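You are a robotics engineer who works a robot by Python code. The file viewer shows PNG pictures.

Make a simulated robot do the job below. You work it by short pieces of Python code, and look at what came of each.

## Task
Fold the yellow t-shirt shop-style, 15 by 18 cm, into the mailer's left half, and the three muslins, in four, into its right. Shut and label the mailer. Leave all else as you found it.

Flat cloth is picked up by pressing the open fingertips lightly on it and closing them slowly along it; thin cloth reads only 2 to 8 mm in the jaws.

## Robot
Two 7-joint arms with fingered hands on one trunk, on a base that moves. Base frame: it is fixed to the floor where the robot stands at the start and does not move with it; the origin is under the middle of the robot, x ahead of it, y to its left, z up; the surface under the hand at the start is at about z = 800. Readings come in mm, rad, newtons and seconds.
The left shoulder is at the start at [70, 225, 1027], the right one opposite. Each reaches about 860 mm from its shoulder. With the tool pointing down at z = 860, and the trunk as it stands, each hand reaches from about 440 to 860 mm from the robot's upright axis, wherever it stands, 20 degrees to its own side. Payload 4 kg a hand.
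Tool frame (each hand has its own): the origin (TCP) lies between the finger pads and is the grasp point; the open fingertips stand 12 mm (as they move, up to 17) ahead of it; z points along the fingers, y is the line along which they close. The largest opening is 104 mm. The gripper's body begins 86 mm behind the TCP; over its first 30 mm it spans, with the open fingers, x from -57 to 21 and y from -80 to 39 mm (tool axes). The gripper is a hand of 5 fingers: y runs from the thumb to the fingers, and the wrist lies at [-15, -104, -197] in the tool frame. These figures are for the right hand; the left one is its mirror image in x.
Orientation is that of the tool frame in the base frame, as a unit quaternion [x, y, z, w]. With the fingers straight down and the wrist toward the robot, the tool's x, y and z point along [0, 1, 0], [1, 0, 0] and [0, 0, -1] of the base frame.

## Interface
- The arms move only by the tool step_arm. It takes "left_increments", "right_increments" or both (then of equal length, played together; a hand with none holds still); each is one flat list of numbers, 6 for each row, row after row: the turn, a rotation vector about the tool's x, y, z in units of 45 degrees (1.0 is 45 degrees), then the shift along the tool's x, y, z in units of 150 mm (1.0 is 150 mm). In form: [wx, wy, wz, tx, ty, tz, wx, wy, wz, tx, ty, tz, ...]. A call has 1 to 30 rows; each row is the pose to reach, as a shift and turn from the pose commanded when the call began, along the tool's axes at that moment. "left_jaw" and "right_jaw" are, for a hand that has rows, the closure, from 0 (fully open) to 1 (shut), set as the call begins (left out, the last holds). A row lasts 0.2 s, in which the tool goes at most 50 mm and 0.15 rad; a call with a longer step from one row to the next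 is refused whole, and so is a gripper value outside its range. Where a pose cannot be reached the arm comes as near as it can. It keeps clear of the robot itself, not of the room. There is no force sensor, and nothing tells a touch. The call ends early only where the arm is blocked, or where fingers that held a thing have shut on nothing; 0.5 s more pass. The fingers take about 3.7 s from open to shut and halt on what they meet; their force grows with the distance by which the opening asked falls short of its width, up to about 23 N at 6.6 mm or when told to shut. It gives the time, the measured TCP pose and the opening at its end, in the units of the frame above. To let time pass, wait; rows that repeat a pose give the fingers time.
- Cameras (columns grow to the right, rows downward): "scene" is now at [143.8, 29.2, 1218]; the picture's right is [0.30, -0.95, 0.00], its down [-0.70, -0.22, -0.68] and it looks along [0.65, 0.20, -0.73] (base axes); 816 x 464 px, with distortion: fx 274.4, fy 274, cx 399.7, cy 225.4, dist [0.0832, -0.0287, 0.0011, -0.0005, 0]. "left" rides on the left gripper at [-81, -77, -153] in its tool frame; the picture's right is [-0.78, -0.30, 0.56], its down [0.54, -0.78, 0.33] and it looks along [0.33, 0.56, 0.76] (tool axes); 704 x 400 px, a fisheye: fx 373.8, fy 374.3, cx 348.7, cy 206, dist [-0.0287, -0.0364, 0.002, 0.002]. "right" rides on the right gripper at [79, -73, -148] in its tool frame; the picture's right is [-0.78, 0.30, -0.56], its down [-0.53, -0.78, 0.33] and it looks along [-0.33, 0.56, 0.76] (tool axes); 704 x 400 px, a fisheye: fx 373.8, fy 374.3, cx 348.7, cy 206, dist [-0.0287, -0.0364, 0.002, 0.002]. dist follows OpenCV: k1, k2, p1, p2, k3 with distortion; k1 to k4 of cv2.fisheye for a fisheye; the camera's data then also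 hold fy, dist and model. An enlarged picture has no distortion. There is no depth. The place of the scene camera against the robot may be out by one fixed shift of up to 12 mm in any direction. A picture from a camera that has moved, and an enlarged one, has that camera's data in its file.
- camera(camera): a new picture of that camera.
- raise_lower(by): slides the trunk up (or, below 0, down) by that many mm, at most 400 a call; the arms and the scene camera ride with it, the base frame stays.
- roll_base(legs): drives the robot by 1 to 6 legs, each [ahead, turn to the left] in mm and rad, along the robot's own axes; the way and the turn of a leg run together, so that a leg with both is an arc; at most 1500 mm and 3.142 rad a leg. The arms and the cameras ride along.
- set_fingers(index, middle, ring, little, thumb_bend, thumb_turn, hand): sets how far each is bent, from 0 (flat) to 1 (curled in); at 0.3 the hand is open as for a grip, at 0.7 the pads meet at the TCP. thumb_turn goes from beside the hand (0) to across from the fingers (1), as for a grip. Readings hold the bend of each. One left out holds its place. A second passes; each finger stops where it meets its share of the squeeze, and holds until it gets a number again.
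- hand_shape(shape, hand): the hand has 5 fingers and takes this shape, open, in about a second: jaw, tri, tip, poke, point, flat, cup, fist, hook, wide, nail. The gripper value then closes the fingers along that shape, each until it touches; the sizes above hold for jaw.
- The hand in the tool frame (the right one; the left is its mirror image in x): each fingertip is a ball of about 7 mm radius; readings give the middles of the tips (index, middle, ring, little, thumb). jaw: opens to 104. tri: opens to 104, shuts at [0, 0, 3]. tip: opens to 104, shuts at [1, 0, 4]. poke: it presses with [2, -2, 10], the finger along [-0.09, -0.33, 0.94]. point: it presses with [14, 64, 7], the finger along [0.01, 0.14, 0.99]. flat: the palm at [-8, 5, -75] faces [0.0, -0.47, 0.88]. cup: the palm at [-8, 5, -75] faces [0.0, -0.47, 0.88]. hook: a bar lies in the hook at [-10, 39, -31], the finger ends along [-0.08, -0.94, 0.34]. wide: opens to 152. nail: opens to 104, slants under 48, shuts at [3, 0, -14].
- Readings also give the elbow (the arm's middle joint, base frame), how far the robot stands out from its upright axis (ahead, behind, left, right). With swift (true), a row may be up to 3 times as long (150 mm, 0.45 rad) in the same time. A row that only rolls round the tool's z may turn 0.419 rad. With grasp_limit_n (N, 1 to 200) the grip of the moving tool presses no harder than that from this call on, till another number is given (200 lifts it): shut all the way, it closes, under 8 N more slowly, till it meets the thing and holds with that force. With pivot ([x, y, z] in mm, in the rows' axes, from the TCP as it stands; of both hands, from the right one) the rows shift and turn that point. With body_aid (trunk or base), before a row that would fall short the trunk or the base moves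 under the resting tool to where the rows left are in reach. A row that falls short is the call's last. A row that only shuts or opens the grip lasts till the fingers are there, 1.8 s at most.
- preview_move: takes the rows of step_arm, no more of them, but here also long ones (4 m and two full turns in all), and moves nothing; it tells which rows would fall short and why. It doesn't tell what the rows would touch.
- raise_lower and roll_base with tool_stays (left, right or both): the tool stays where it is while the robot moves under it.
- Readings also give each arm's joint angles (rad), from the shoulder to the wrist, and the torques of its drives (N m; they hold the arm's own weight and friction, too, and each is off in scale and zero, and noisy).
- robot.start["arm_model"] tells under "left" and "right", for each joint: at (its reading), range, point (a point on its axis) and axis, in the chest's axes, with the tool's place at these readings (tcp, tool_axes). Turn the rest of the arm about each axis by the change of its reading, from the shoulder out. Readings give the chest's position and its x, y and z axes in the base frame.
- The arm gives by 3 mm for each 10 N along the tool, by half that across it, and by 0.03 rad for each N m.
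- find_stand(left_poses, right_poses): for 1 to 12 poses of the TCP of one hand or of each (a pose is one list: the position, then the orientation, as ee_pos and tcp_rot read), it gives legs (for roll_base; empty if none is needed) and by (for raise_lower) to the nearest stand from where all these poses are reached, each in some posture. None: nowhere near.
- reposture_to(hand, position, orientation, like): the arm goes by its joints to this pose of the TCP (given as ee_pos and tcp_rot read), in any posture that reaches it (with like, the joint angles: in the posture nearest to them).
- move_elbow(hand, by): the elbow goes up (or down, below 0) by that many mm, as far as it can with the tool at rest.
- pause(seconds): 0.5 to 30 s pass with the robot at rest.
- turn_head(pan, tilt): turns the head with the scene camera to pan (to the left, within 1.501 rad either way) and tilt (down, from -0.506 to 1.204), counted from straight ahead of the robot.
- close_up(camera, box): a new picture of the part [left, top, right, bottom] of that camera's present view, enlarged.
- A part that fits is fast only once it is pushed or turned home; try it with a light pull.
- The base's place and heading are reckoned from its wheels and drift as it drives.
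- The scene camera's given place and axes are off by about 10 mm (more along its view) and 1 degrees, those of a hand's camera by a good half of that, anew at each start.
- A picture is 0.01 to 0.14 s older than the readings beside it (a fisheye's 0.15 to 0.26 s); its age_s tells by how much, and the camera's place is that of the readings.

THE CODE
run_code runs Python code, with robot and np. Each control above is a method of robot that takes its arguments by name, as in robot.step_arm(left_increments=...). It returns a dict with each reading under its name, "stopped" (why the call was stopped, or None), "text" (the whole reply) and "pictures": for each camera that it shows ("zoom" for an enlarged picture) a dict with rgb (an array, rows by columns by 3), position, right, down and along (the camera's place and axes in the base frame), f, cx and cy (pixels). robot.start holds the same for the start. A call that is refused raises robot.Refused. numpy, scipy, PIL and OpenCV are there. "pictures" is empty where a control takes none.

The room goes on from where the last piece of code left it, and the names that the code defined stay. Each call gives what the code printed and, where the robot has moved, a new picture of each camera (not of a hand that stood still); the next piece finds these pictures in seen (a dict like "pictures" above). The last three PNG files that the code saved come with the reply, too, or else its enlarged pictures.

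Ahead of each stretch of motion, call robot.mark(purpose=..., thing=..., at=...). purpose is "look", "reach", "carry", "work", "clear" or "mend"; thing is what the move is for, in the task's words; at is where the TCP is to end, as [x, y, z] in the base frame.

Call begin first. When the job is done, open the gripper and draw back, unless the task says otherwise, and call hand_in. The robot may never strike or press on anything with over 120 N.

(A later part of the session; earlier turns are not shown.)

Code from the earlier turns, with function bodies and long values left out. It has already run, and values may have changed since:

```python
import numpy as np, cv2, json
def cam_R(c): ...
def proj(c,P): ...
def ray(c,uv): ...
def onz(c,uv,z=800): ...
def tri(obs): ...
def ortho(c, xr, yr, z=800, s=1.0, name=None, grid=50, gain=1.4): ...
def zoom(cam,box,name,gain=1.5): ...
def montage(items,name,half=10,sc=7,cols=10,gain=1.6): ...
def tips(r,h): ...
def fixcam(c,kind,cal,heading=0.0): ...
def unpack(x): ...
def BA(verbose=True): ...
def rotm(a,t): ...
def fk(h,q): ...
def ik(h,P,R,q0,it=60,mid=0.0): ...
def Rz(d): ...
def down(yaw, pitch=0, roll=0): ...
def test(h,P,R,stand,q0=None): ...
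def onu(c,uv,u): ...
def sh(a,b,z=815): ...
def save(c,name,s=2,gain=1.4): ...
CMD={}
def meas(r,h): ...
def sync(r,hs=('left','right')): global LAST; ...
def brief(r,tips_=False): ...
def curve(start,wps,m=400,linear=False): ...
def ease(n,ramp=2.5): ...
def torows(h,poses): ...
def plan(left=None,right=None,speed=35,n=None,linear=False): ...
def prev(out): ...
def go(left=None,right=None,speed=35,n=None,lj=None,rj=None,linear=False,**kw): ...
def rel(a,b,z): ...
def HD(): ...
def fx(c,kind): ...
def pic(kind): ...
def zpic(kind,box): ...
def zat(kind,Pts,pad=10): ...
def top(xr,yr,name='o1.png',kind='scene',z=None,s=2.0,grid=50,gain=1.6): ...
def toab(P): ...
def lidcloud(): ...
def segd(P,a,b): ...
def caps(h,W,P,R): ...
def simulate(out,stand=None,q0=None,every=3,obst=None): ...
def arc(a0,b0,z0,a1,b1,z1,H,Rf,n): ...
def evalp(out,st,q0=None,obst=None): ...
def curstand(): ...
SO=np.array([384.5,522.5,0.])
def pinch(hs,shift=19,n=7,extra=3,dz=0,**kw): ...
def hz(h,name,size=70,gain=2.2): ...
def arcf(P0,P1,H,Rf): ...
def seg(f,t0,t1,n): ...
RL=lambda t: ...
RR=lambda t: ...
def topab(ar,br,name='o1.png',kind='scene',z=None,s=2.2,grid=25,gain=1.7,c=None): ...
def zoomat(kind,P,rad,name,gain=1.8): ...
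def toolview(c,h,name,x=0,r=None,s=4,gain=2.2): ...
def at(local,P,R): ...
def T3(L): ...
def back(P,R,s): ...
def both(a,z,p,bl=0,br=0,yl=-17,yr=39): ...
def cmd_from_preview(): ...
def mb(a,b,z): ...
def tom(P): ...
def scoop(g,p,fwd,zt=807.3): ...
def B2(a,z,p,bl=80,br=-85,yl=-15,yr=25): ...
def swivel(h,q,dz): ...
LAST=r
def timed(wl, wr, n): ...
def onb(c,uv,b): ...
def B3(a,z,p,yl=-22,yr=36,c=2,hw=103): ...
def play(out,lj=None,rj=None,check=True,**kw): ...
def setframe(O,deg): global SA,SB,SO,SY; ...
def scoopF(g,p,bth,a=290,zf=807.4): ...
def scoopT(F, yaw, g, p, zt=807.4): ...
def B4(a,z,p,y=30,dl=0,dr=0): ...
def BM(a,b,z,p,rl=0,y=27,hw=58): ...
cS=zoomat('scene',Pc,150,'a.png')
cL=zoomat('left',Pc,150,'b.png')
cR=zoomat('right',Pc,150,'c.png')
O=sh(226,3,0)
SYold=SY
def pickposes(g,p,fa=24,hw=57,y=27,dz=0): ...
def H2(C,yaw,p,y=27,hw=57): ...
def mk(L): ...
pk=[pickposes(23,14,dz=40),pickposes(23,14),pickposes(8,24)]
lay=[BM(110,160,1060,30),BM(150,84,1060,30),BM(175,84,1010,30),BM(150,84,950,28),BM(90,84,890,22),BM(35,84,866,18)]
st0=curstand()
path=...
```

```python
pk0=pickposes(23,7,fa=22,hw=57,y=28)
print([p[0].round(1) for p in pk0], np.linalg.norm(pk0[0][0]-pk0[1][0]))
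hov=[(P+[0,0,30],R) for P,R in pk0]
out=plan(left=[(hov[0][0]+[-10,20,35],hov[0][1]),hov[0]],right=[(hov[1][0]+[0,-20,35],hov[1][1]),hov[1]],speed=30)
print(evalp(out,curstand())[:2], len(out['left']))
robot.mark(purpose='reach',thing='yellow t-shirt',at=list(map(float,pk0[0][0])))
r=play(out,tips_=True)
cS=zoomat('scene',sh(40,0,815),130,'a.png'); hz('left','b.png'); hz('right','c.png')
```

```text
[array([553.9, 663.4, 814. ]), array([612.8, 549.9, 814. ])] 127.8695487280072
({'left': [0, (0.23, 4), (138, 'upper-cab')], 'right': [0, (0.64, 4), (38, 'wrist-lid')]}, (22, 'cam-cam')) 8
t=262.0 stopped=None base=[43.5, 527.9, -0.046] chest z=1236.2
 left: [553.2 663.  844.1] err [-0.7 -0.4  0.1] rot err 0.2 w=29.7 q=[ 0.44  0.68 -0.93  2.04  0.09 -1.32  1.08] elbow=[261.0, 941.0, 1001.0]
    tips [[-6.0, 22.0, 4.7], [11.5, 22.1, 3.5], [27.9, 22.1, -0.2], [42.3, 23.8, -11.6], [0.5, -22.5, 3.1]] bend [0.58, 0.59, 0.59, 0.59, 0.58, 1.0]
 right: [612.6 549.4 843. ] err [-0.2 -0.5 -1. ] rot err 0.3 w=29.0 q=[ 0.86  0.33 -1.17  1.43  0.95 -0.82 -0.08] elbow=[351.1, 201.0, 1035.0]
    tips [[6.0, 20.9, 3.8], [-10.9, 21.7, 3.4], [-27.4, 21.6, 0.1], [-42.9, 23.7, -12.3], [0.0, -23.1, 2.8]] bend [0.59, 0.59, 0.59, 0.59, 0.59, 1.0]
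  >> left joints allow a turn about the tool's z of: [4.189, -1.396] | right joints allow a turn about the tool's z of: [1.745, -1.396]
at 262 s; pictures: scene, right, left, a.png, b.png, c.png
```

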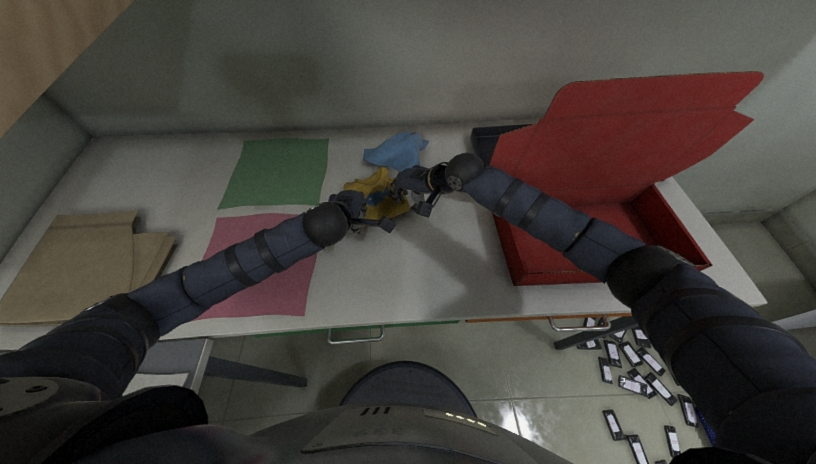

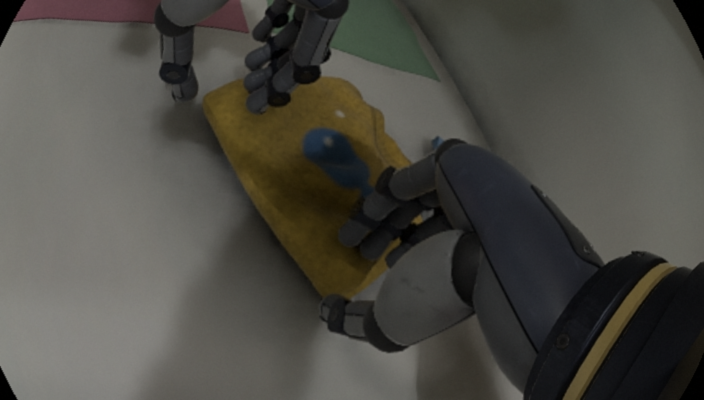

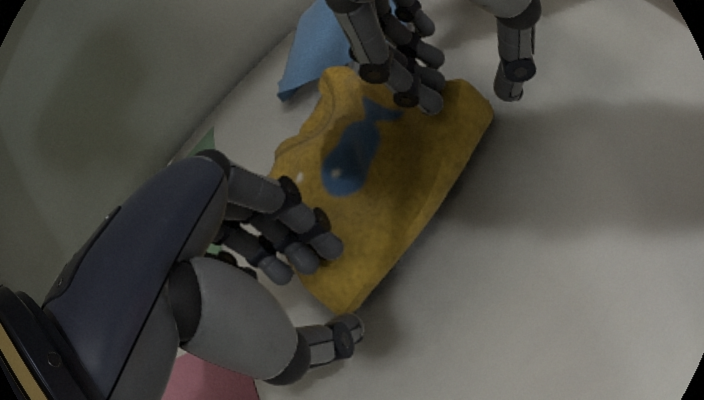

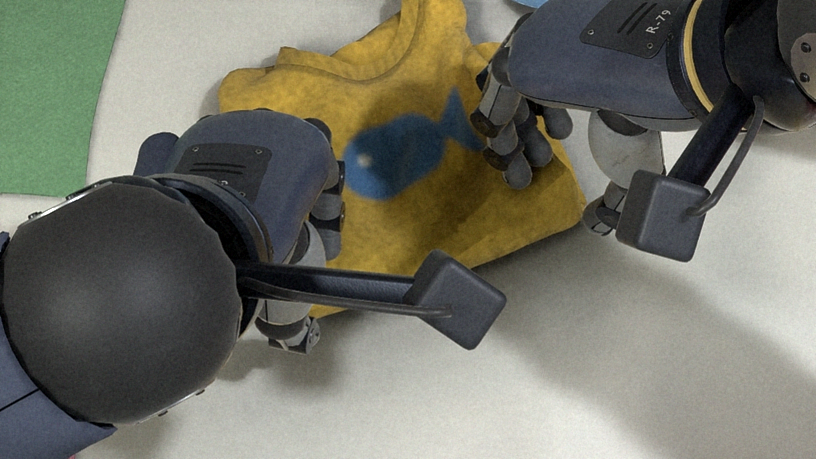

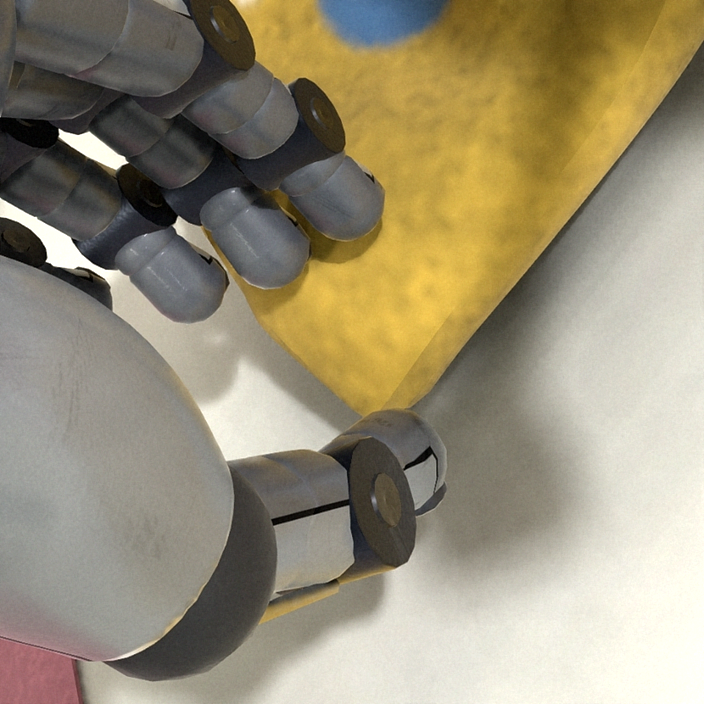

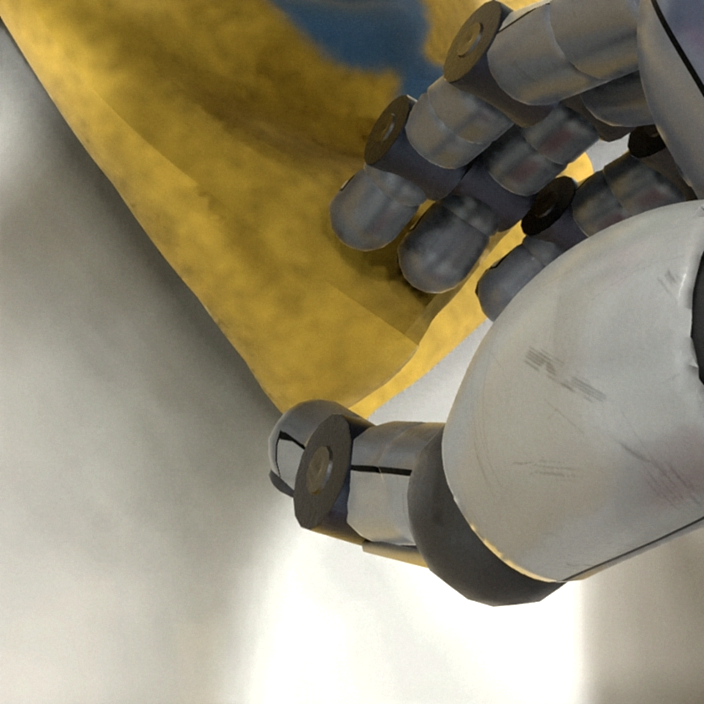

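```python
pk0=pickposes(23,6,fa=19,hw=55,y=28)
r=go(left=[pk0[0]],right=[pk0[1]],n=5,tips_=True)
cS=zoomat('scene',sh(60,0,815),140,'a.png'); hz('left','b.png'); hz('right','c.png')
```

```text
t=263.4 stopped=None base=[43.5, 527.9, -0.046] chest z=1236.4
 left: [551.8 660.2 816.8] err [-0.4 -0.   3.2] rot err 0.4 w=30.1 q=[ 0.4   0.66 -0.94  1.97  0.06 -1.26  1.09] elbow=[254.0, 935.0, 993.0]
    tips [[-6.0, 22.0, 4.7], [11.5, 22.1, 3.5], [27.9, 22.1, -0.2], [42.3, 23.8, -11.6], [0.5, -22.5, 3.1]] bend [0.59, 0.59, 0.59, 0.59, 0.58, 1.0]
 right: [609.1 550.5 816.8] err [-0.1  0.2  3.2] rot err 0.6 w=29.0 q=[ 0.83  0.31 -1.18  1.38  0.94 -0.78 -0.1 ] elbow=[345.0, 207.0, 1025.0]
    tips [[6.0, 20.9, 3.8], [-11.0, 21.2, 2.6], [-27.4, 21.6, 0.1], [-42.9, 23.7, -12.3], [0.0, -23.1, 2.8]] bend [0.59, 0.6, 0.59, 0.59, 0.59, 1.0]
  >> left joints allow a turn about the tool's z of: [4.189, -1.396] | right joints allow a turn about the tool's z of: [1.745, -1.396]
at 263 s; pictures: scene, right, left, a.png, b.png, c.png
```

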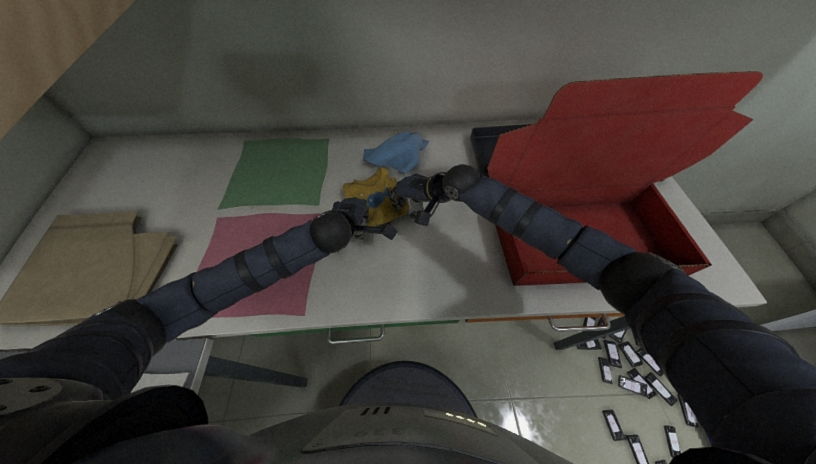

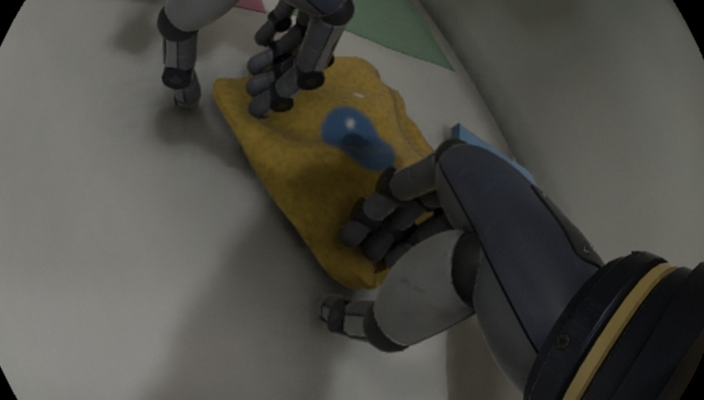

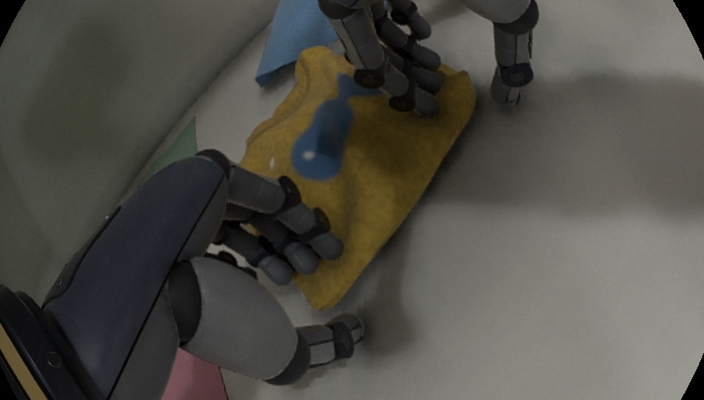

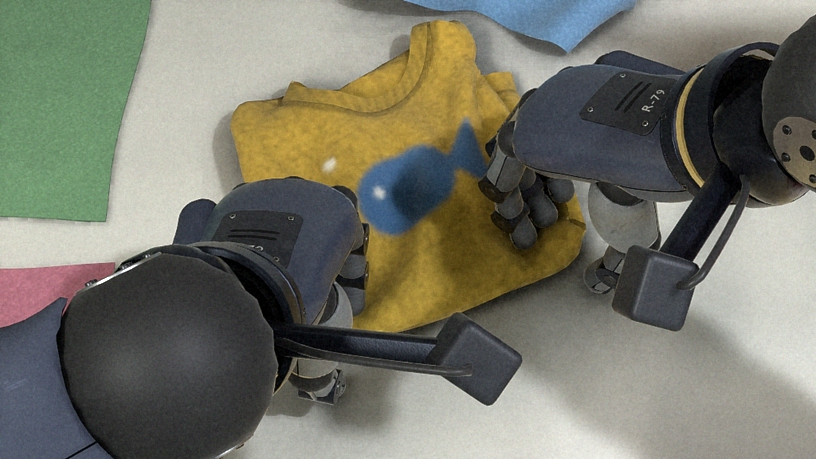

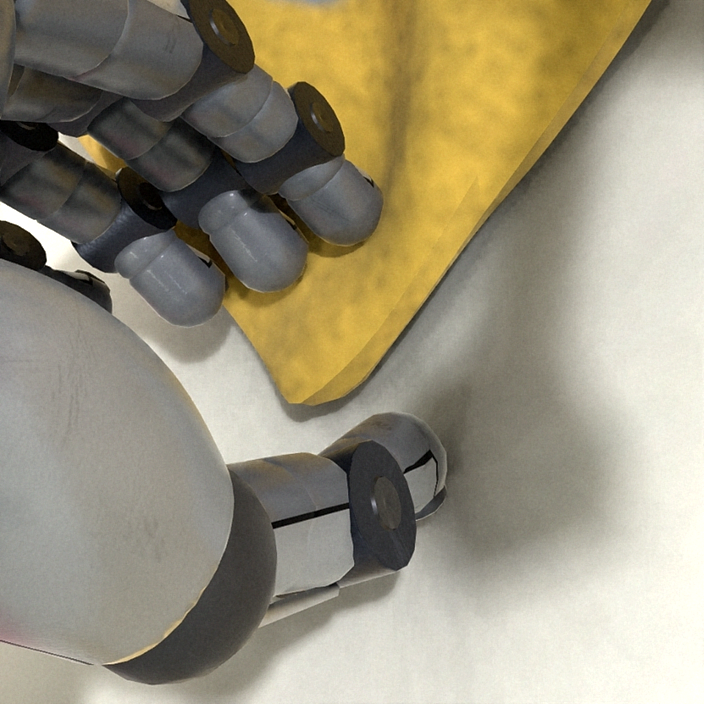

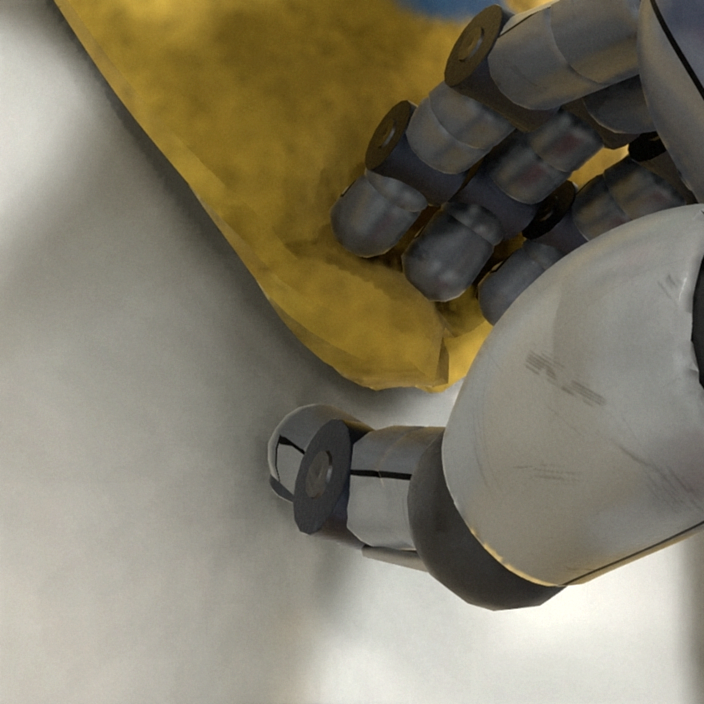

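```python
ts=[.17,.36,.55,.74,.9,1,1,1]
L=[]
for t in ts:
    g=23-13.5*t; p=min(24,np.degrees(np.arcsin(6.5/(2*g)))+3*t)
    L.append(pickposes(g,p,fa=19,hw=55,y=28))
print([round(x[0][0][2],1) for x in L])
robot.mark(purpose='reach',thing='yellow t-shirt',at=list(map(float,L[-1][0][0])))
r=play(mk(L),lj=1,rj=1,tips_=True)
cS=zoomat('scene',sh(60,0,815),140,'a.png'); hz('left','b.png'); hz('right','c.png')
```

```text
[np.float64(814.6), np.float64(814.7), np.float64(814.8), np.float64(814.8), np.float64(814.7), np.float64(814.6), np.float64(814.6), np.float64(814.6)]
t=265.5 stopped=None base=[43.5, 528.0, -0.046] chest z=1236.2
 left: [564.3 659.1 817.3] err [-0.9 -1.   2.7] rot err 0.2 w=0.0 q=[ 0.27  0.66 -0.95  1.96 -0.39 -1.08  1.28] elbow=[221.0, 935.0, 978.1]
    tips [[-5.9, 1.5, 3.5], [10.9, 3.9, 5.5], [28.0, -0.3, -0.2], [42.0, 2.0, -11.8], [0.2, -5.0, 2.9]] bend [0.7, 0.7, 0.72, 0.72, 0.7, 1.0]
 right: [615.6 561.4 817.8] err [-1.   0.4  3.2] rot err 0.1 w=0.0 q=[ 0.72  0.37 -1.15  1.39  1.05 -0.43 -0.29] elbow=[316.0, 190.0, 1004.0]
    tips [[5.2, 6.1, 5.4], [-12.3, 5.0, 4.0], [-27.2, 0.4, -0.4], [-42.7, 1.7, -13.3], [-0.4, -8.0, 3.4]] bend [0.67, 0.7, 0.72, 0.72, 0.7, 1.0]
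  >> left joints allow a turn about the tool's z of: [1.571, -1.745] | right joints allow a turn about the tool's z of: [1.047, 0.0]
at 266 s; pictures: scene, right, left, a.png, b.png, c.png
```

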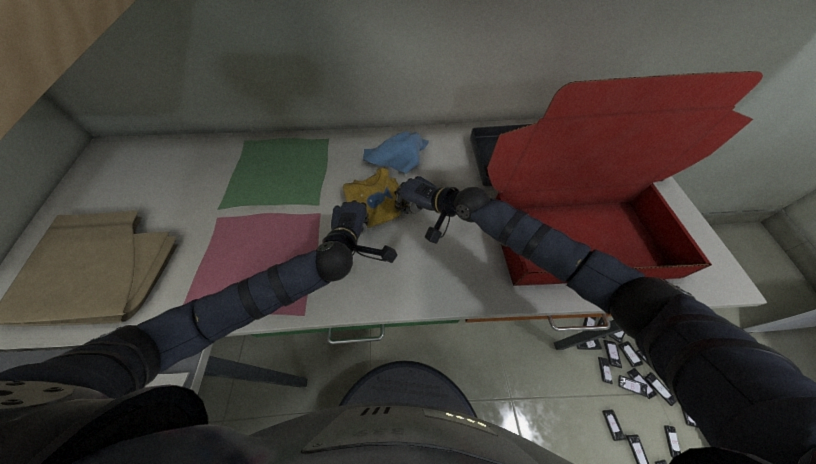

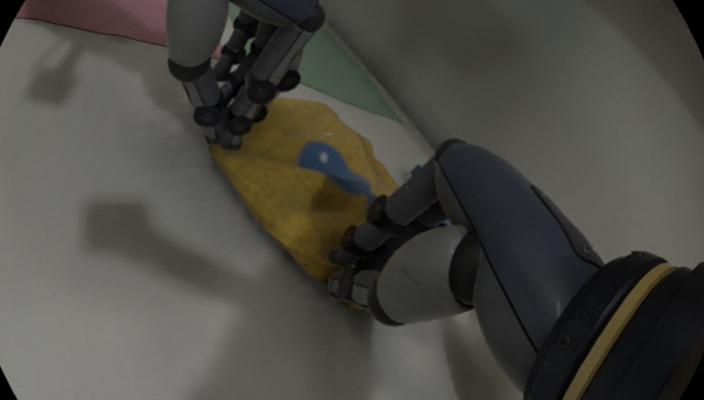

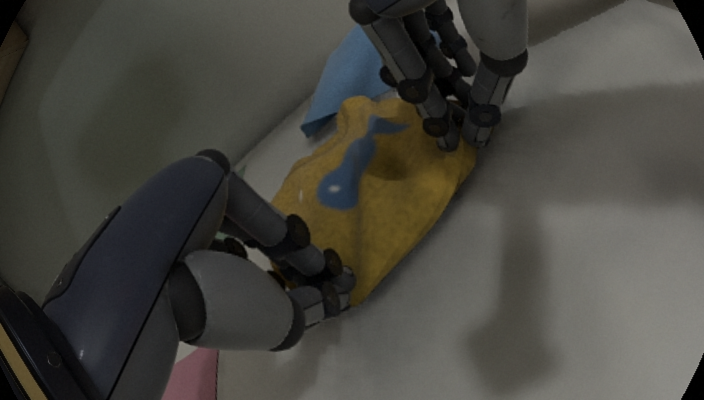

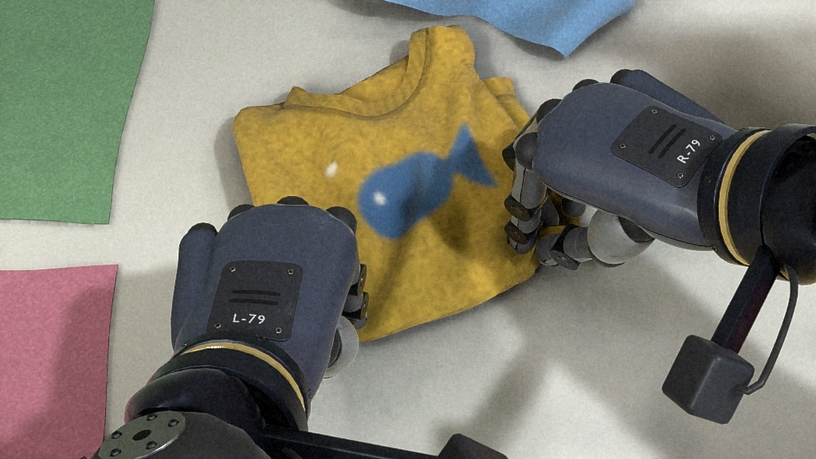

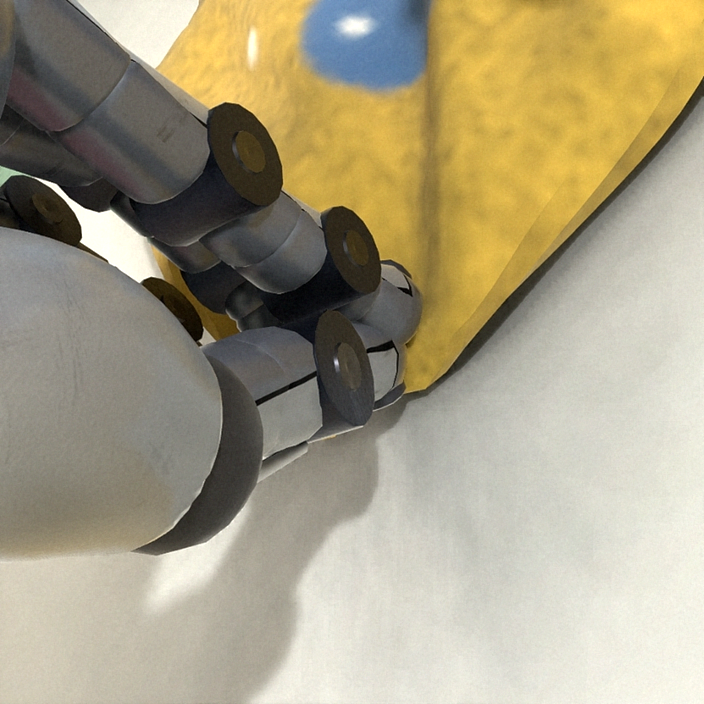

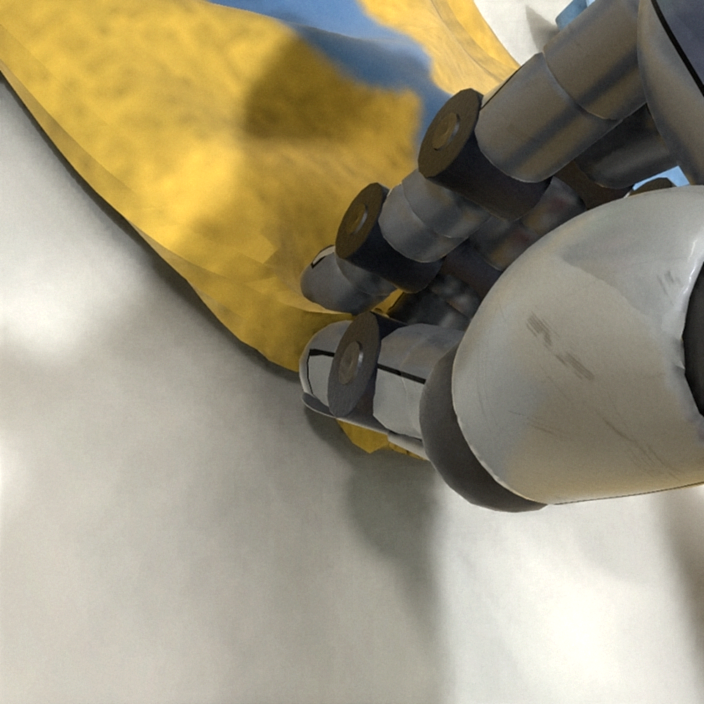

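```python
zoomat('right',meas(LAST,'left')[0],40,'a.png',2.4); zoomat('left',meas(LAST,'right')[0],40,'b.png',2.4);
```

```text
at 266 s; pictures: a.png, b.png
```

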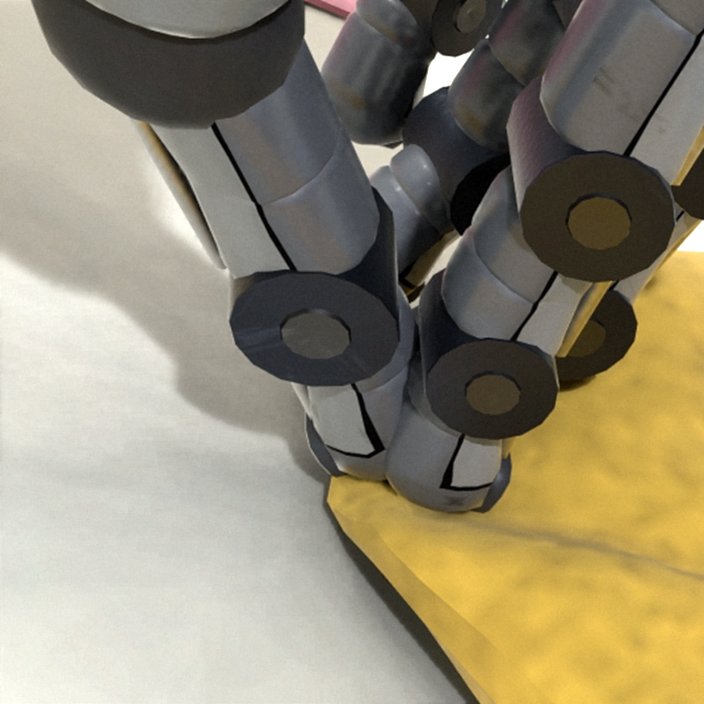

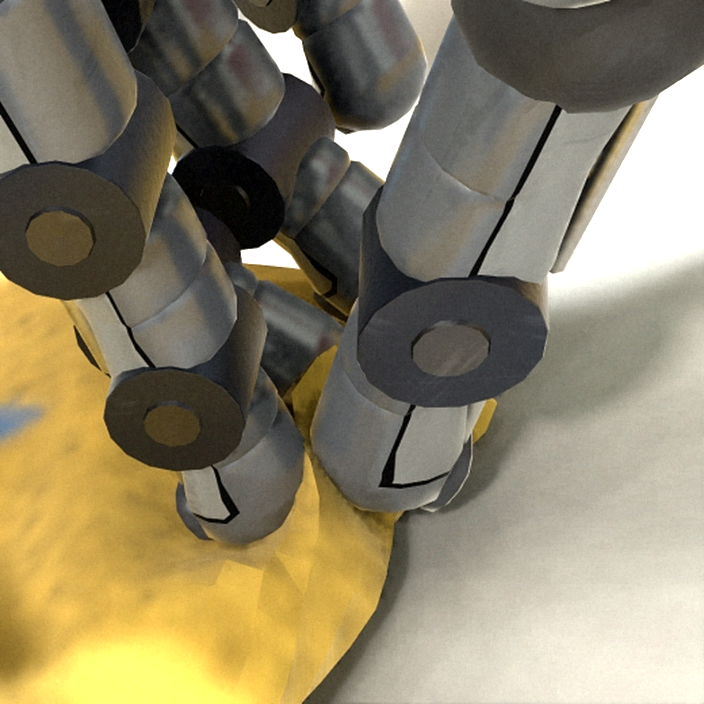

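```python
def scoop2(F,yaw,g,dh,zt,pmax=30):
    p=min(pmax,np.degrees(np.arcsin(min(1,dh/(2*g))))); return scoopT(F,yaw,g,p,zt)
F=sh(31,45)[:2]; yl=SY-26
P1,R1=scoop2(F,yl,28,8.6,806.2)
robot.mark(purpose='mend',thing='yellow t-shirt',at=list(map(float,P1)))
P0,R0=CMD['left']
out=plan(left=[(P0+[0,0,14],R0),(P1+[-4,0,20],R1),(P1+[-2,0,10],R1),(P1,R1)],n=10)
r=play(out,lj=0.6,tips_=True)
zoomat('right',meas(LAST,'left')[0],50,'a.png',2.4); hz('left','b.png')
```

```text
t=268.0 stopped=None base=[43.5, 527.9, -0.046] chest z=1236.0
 left: [559.2 659.  817. ] err [-1.4 -0.5  2.7] rot err 0.2 w=41.3 q=[ 0.38  0.63 -0.93  1.96 -0.02 -1.26  1.12] elbow=[251.0, 927.0, 985.0]
    tips [[-5.9, 27.9, 4.5], [11.5, 27.8, 3.8], [27.1, 27.9, 0.8], [42.9, 29.4, -12.1], [-0.5, -29.3, 3.7]] bend [0.54, 0.54, 0.54, 0.54, 0.54, 1.0]
 right: [615.7 561.2 817.7] err [-0.9  0.2  3.1] rot err 0.1 w=0.0 q=[ 0.72  0.37 -1.15  1.39  1.05 -0.43 -0.29] elbow=[316.0, 190.0, 1004.0]
    tips [[5.4, 5.3, 4.8], [-12.3, 5.0, 4.0], [-27.2, 0.4, -0.4], [-42.7, 1.7, -13.3], [0.4, -7.1, 3.5]] bend [0.67, 0.7, 0.72, 0.72, 0.7, 1.0]
  >> left joints allow a turn about the tool's z of: [4.189, -1.571]
at 268 s; pictures: scene, left, a.png, b.png
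```

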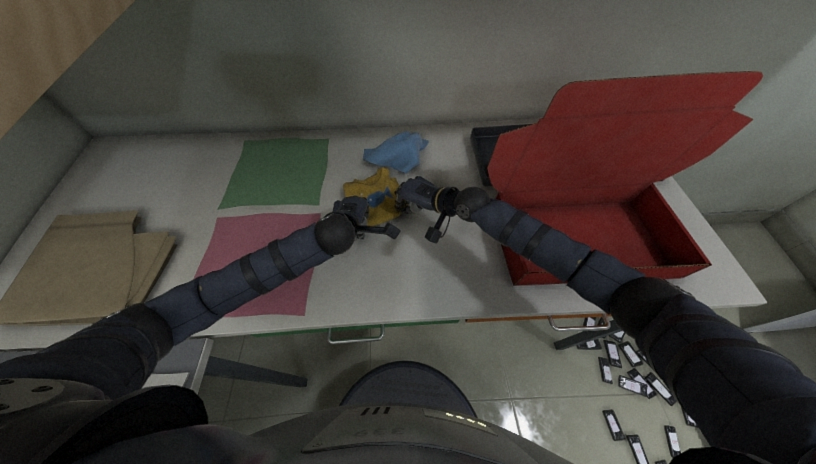

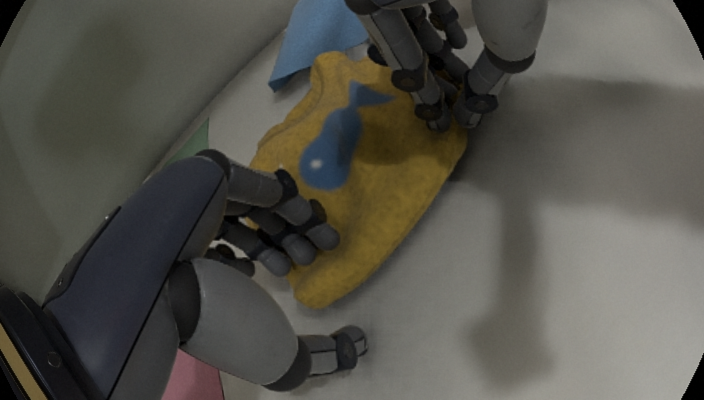

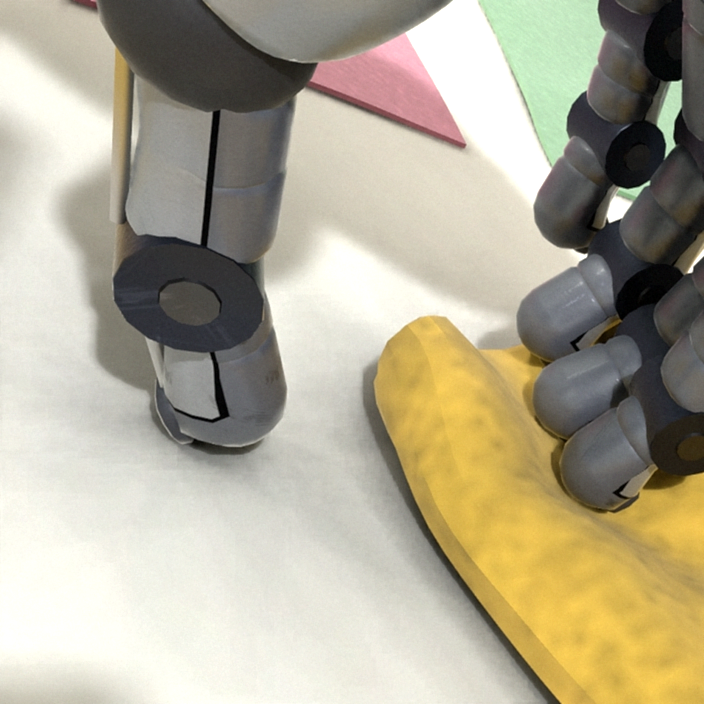

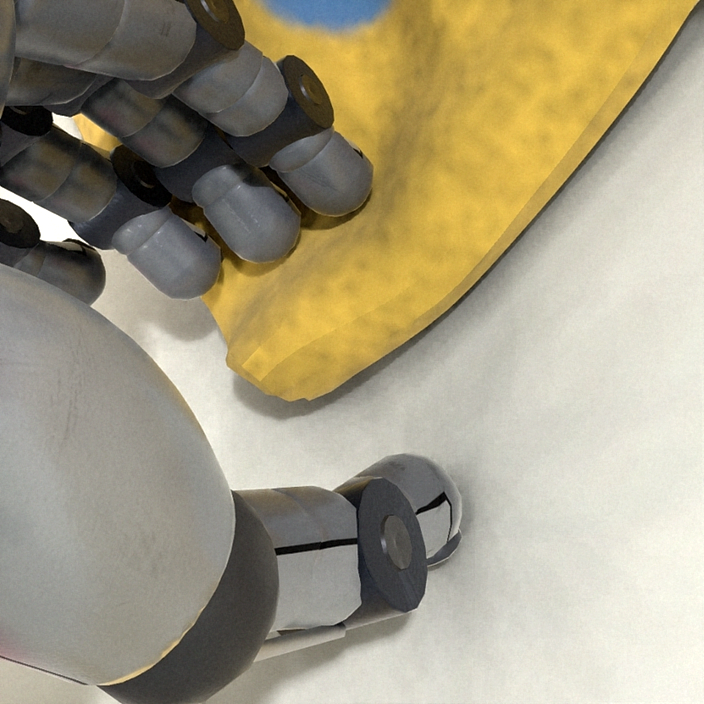

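```python
ts=[.12,.26,.4,.54,.68,.82,.95,1,1,1]
L=[scoop2(F,yl,28-17*t,8.6+2.5*t,806.8) for t in ts]
r=play({'left':L},lj=1,tips_=True)
zoomat('right',meas(LAST,'left')[0],50,'a.png',2.4); hz('left','b.png')
```

```text
t=270.5 stopped=None base=[43.5, 527.9, -0.046] chest z=1235.9
 left: [575.8 659.1 818.1] err [-1.7 -0.8  2.5] rot err 0.3 w=0.0 q=[ 0.24  0.62 -0.96  1.91 -0.58 -1.06  1.39] elbow=[214.0, 926.0, 969.0]
    tips [[-6.5, 7.0, 5.0], [10.6, 6.5, 5.9], [27.3, -0.1, 1.5], [43.2, 2.2, -11.8], [-0.1, -9.2, 4.4]] bend [0.68, 0.68, 0.72, 0.72, 0.7, 1.0]
 right: [615.8 561.3 817.6] err [-0.8  0.3  3. ] rot err 0.1 w=0.0 q=[ 0.72  0.37 -1.15  1.39  1.05 -0.43 -0.29] elbow=[316.0, 190.0, 1004.0]
    tips [[5.4, 5.3, 4.8], [-12.3, 5.0, 4.0], [-27.2, 0.4, -0.4], [-42.7, 1.7, -13.3], [0.4, -7.1, 3.5]] bend [0.67, 0.7, 0.72, 0.72, 0.7, 1.0]
  >> left joints allow a turn about the tool's z of: [1.745, -1.745]
at 271 s; pictures: scene, left, a.png, b.png
```

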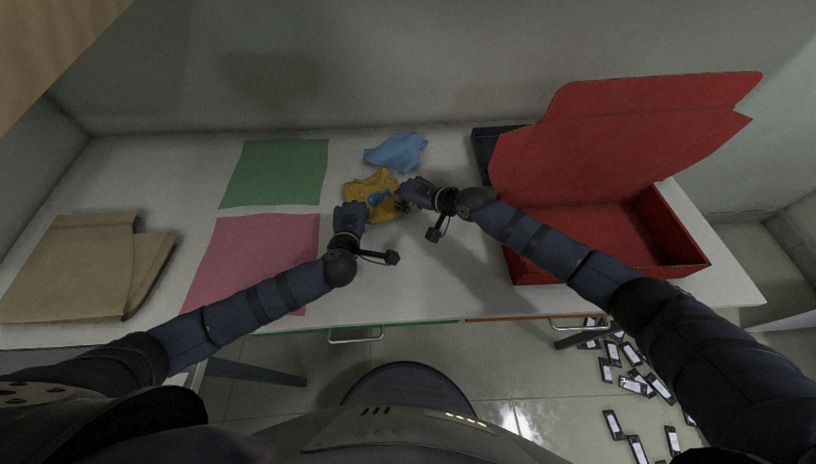

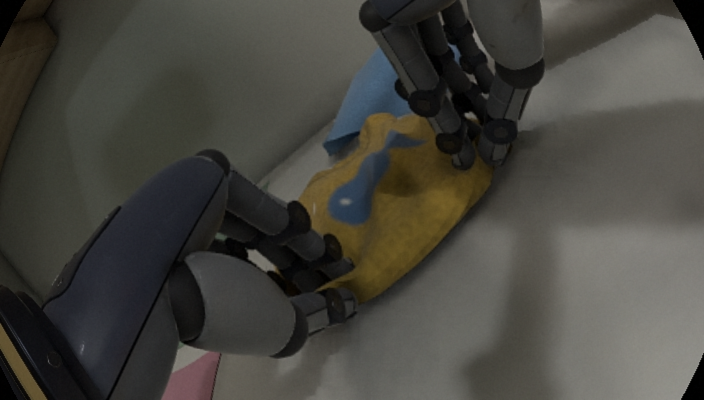

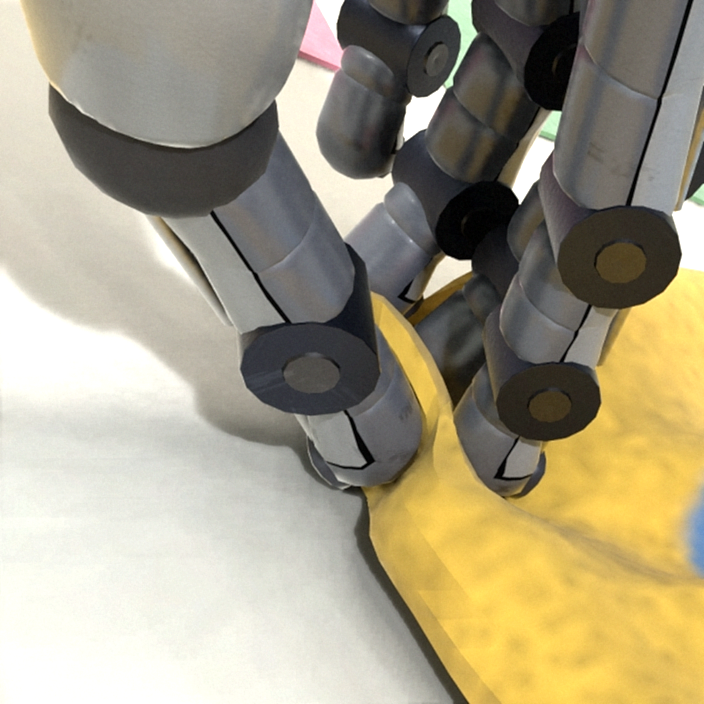

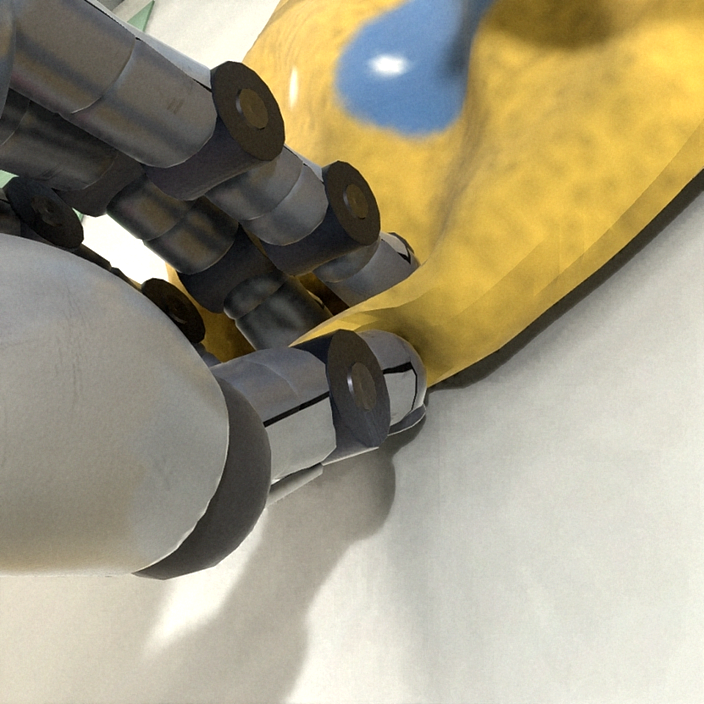

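```python
print(toab(CMD['left'][0]),toab(CMD['right'][0]))
def H3(C,yaw,p,da=0,dz=0,y=26,hw=54,rl=0):
    C=np.array(C,float); B=np.array([-np.sin(np.radians(yaw)),np.cos(np.radians(yaw)),0]); A=np.array([B[1],-B[0],0]); d=A*da/2+[0,0,dz/2]
    return (C+B*hw+d,down(yaw-y,p,rl)),(C-B*hw-d,down(yaw+y,p,rl))
w=[H3(sh(17,-2,835),SY,30,da=10),H3(sh(28,-2,875),SY,34,da=7,dz=-4)]
robot.mark(purpose='carry',thing='yellow t-shirt',at=list(map(float,mb(35,138,866))))
r=play(timed([x[0] for x in w],[x[1] for x in w],7),tips_=True)
cS=zoomat('scene',sh(60,0,835),140,'a.png'); zoomat('right',meas(LAST,'left')[0]+[0,0,-20],70,'b.png',2.4); zoomat('left',meas(LAST,'right')[0]+[0,0,-20],70,'c.png',2.4);
```

```text
[20.73  50.009] [  9.968 -55.802]
t=273.1 stopped=None base=[43.5, 527.9, -0.046] chest z=1236.3
 left: [585.7 666.  872.9] err [-0.4 -0.6 -0.1] rot err 0.3 w=0.0 q=[ 0.28  0.67 -0.94  2.02 -0.56 -1.11  1.34] elbow=[222.0, 938.0, 981.0]
    tips [[-6.5, 7.0, 5.0], [13.5, 6.3, 5.8], [26.7, -0.2, 0.5], [43.2, 2.2, -11.8], [-0.1, -9.2, 4.4]] bend [0.67, 0.69, 0.72, 0.72, 0.7, 1.0]
 right: [629.6 567.6 876.7] err [ 0.   0.1 -0.3] rot err 0.3 w=0.0 q=[ 0.7   0.4  -1.08  1.49  1.05 -0.32 -0.28] elbow=[309.0, 178.0, 1004.0]
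    tips [[7.0, 5.5, 5.1], [-12.3, 5.0, 4.0], [-27.3, -1.1, 0.0], [-42.7, 1.7, -13.3], [-1.3, -5.2, 2.3]] bend [0.67, 0.7, 0.72, 0.72, 0.7, 1.0]
  >> left joints allow a turn about the tool's z of: [1.745, -1.745] | right joints allow a turn about the tool's z of: [0.873, 0.0]
at 273 s; pictures: scene, right, left, a.png, b.png, c.png
```

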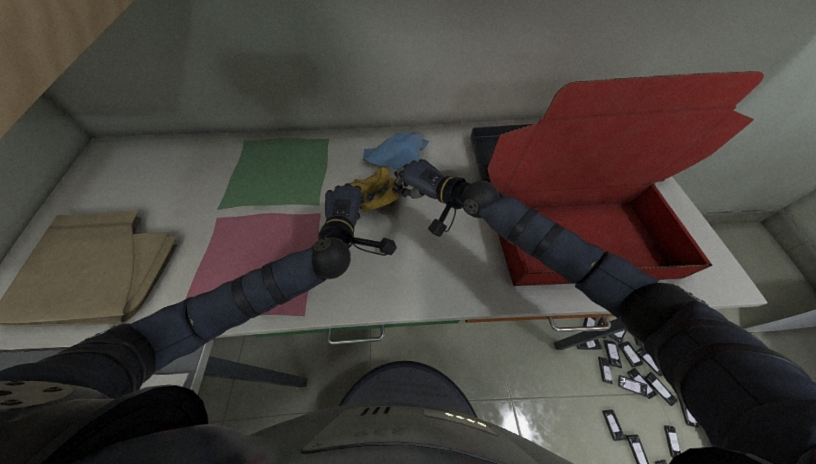

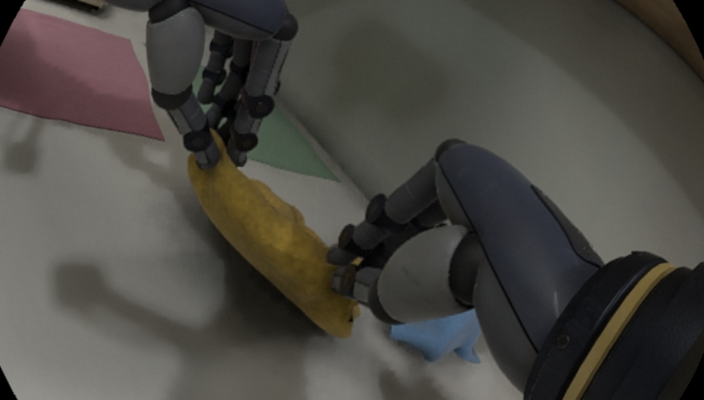

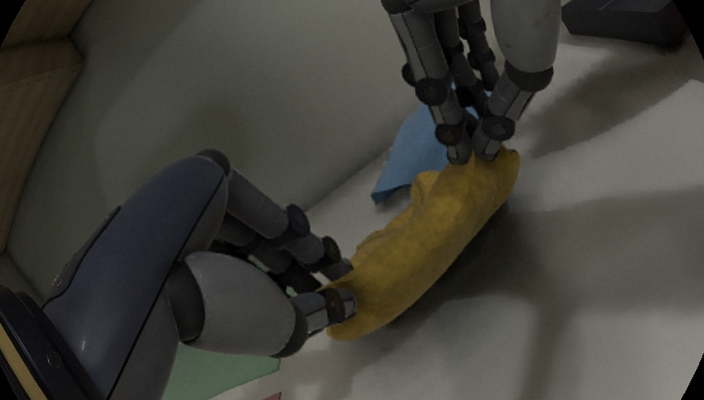

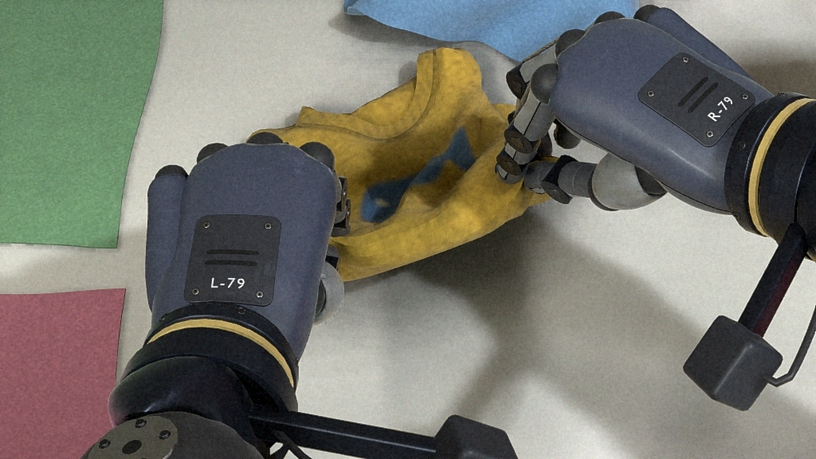

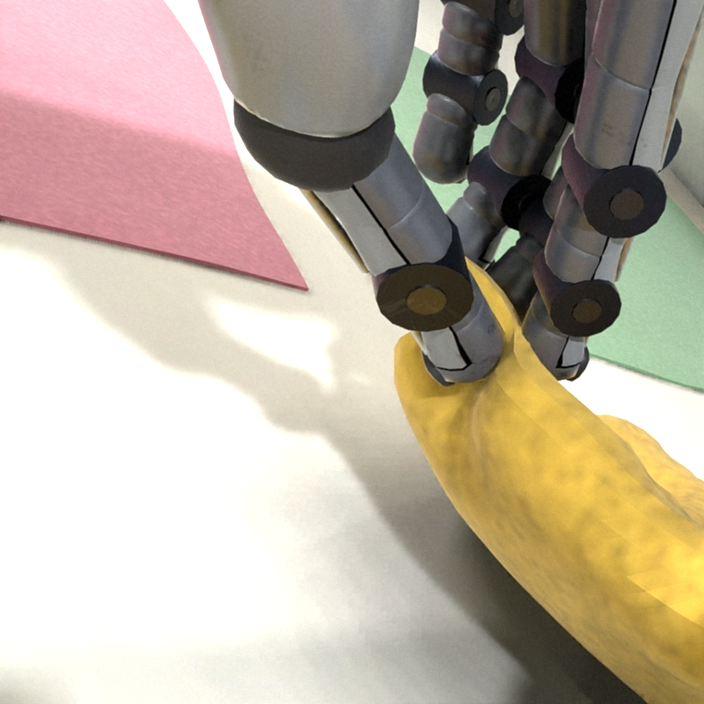

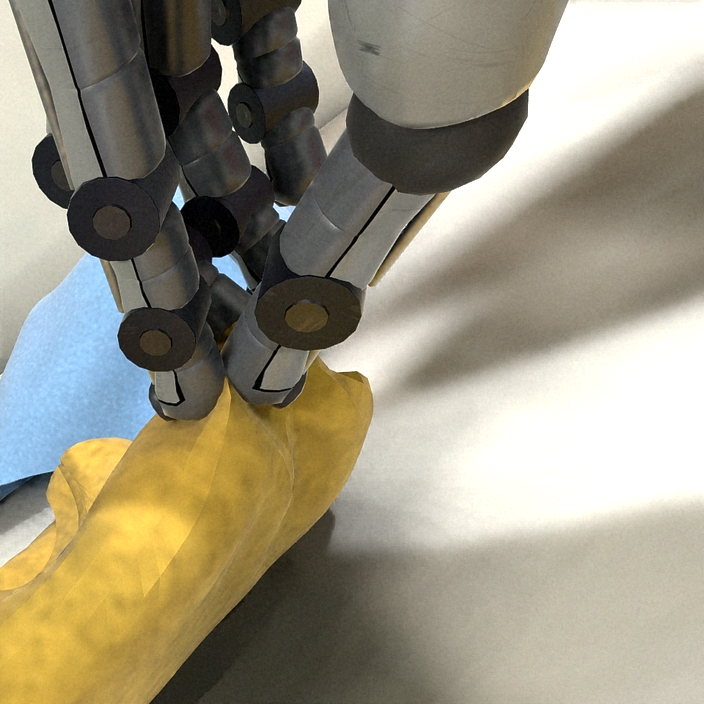

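```python
robot.mark(purpose='mend',thing='yellow t-shirt',at=list(map(float,sh(8,-57,815))))
wl=[(sh(19,52,845),down(SY-26,30)),(sh(14,52,826),down(SY-26,28))]
wr=[(sh(9,-56,845),down(SY+26,28)),(sh(4,-56,822),down(SY+26,22))]
r=play(timed(wl,wr,6))
F2=sh(28,-47)[:2]; yr=SY+26
P1,R1=scoop2(F2,yr,28,8.6,806.2)
P0,R0=CMD['right']
out=plan(right=[(P0+[0,0,8],R0),(P1+[-2,-3,22],R1)],n=7)
r=play(out,rj=0.6,tips_=True)
cS=zoomat('scene',sh(60,0,835),140,'a.png'); zoomat('left',meas(LAST,'right')[0]+[0,0,-15],60,'b.png',2.4); hz('right','c.png')
```

```text
t=274.8 stopped=None base=[43.5, 527.9, -0.046] chest z=1236.3
 left: [569.5 658.4 825.9] err [-1.1 -0.2 -0.1] rot err 0.2 w=0.0 q=[ 0.24  0.63 -0.95  1.95 -0.53 -1.09  1.34] elbow=[214.0, 928.0, 971.0]
 right: [610.8 558.  822.3] err [-0.6 -0.1  0.3] rot err 0.2 w=0.0 q=[ 0.67  0.36 -1.08  1.45  0.91 -0.5  -0.18] elbow=[306.0, 190.0, 996.0]
  >> left joints allow a turn about the tool's z of: [1.745, -1.745] | right joints allow a turn about the tool's z of: [1.047, -2.618]
t=276.5 stopped=None base=[43.5, 527.9, -0.046] chest z=1236.3
 left: [569.7 658.2 826. ] err [-0.9 -0.4  0. ] rot err 0.2 w=0.0 q=[ 0.24  0.63 -0.95  1.95 -0.53 -1.09  1.34] elbow=[214.0, 928.0, 971.0]
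    tips [[-6.5, 7.0, 5.0], [13.9, 5.6, 6.1], [26.7, -0.2, 0.5], [43.2, 2.2, -11.8], [-0.1, -9.2, 4.4]] bend [0.67, 0.69, 0.72, 0.72, 0.7, 1.0]
 right: [609.7 551.3 835.7] err [-0.  -0.2 -0.6] rot err 0.2 w=40.9 q=[ 0.78  0.32 -1.1   1.45  0.86 -0.82 -0.06] elbow=[335.0, 204.0, 1016.0]
    tips [[6.3, 27.7, 4.1], [-11.6, 28.3, 3.7], [-26.9, 27.8, -0.1], [-42.5, 29.9, -11.9], [0.3, -28.9, 3.1]] bend [0.54, 0.54, 0.54, 0.54, 0.54, 1.0]
  >> right joints allow a turn about the tool's z of: [1.571, -1.571]
at 276 s; pictures: scene, right, left, a.png, b.png, c.png
```

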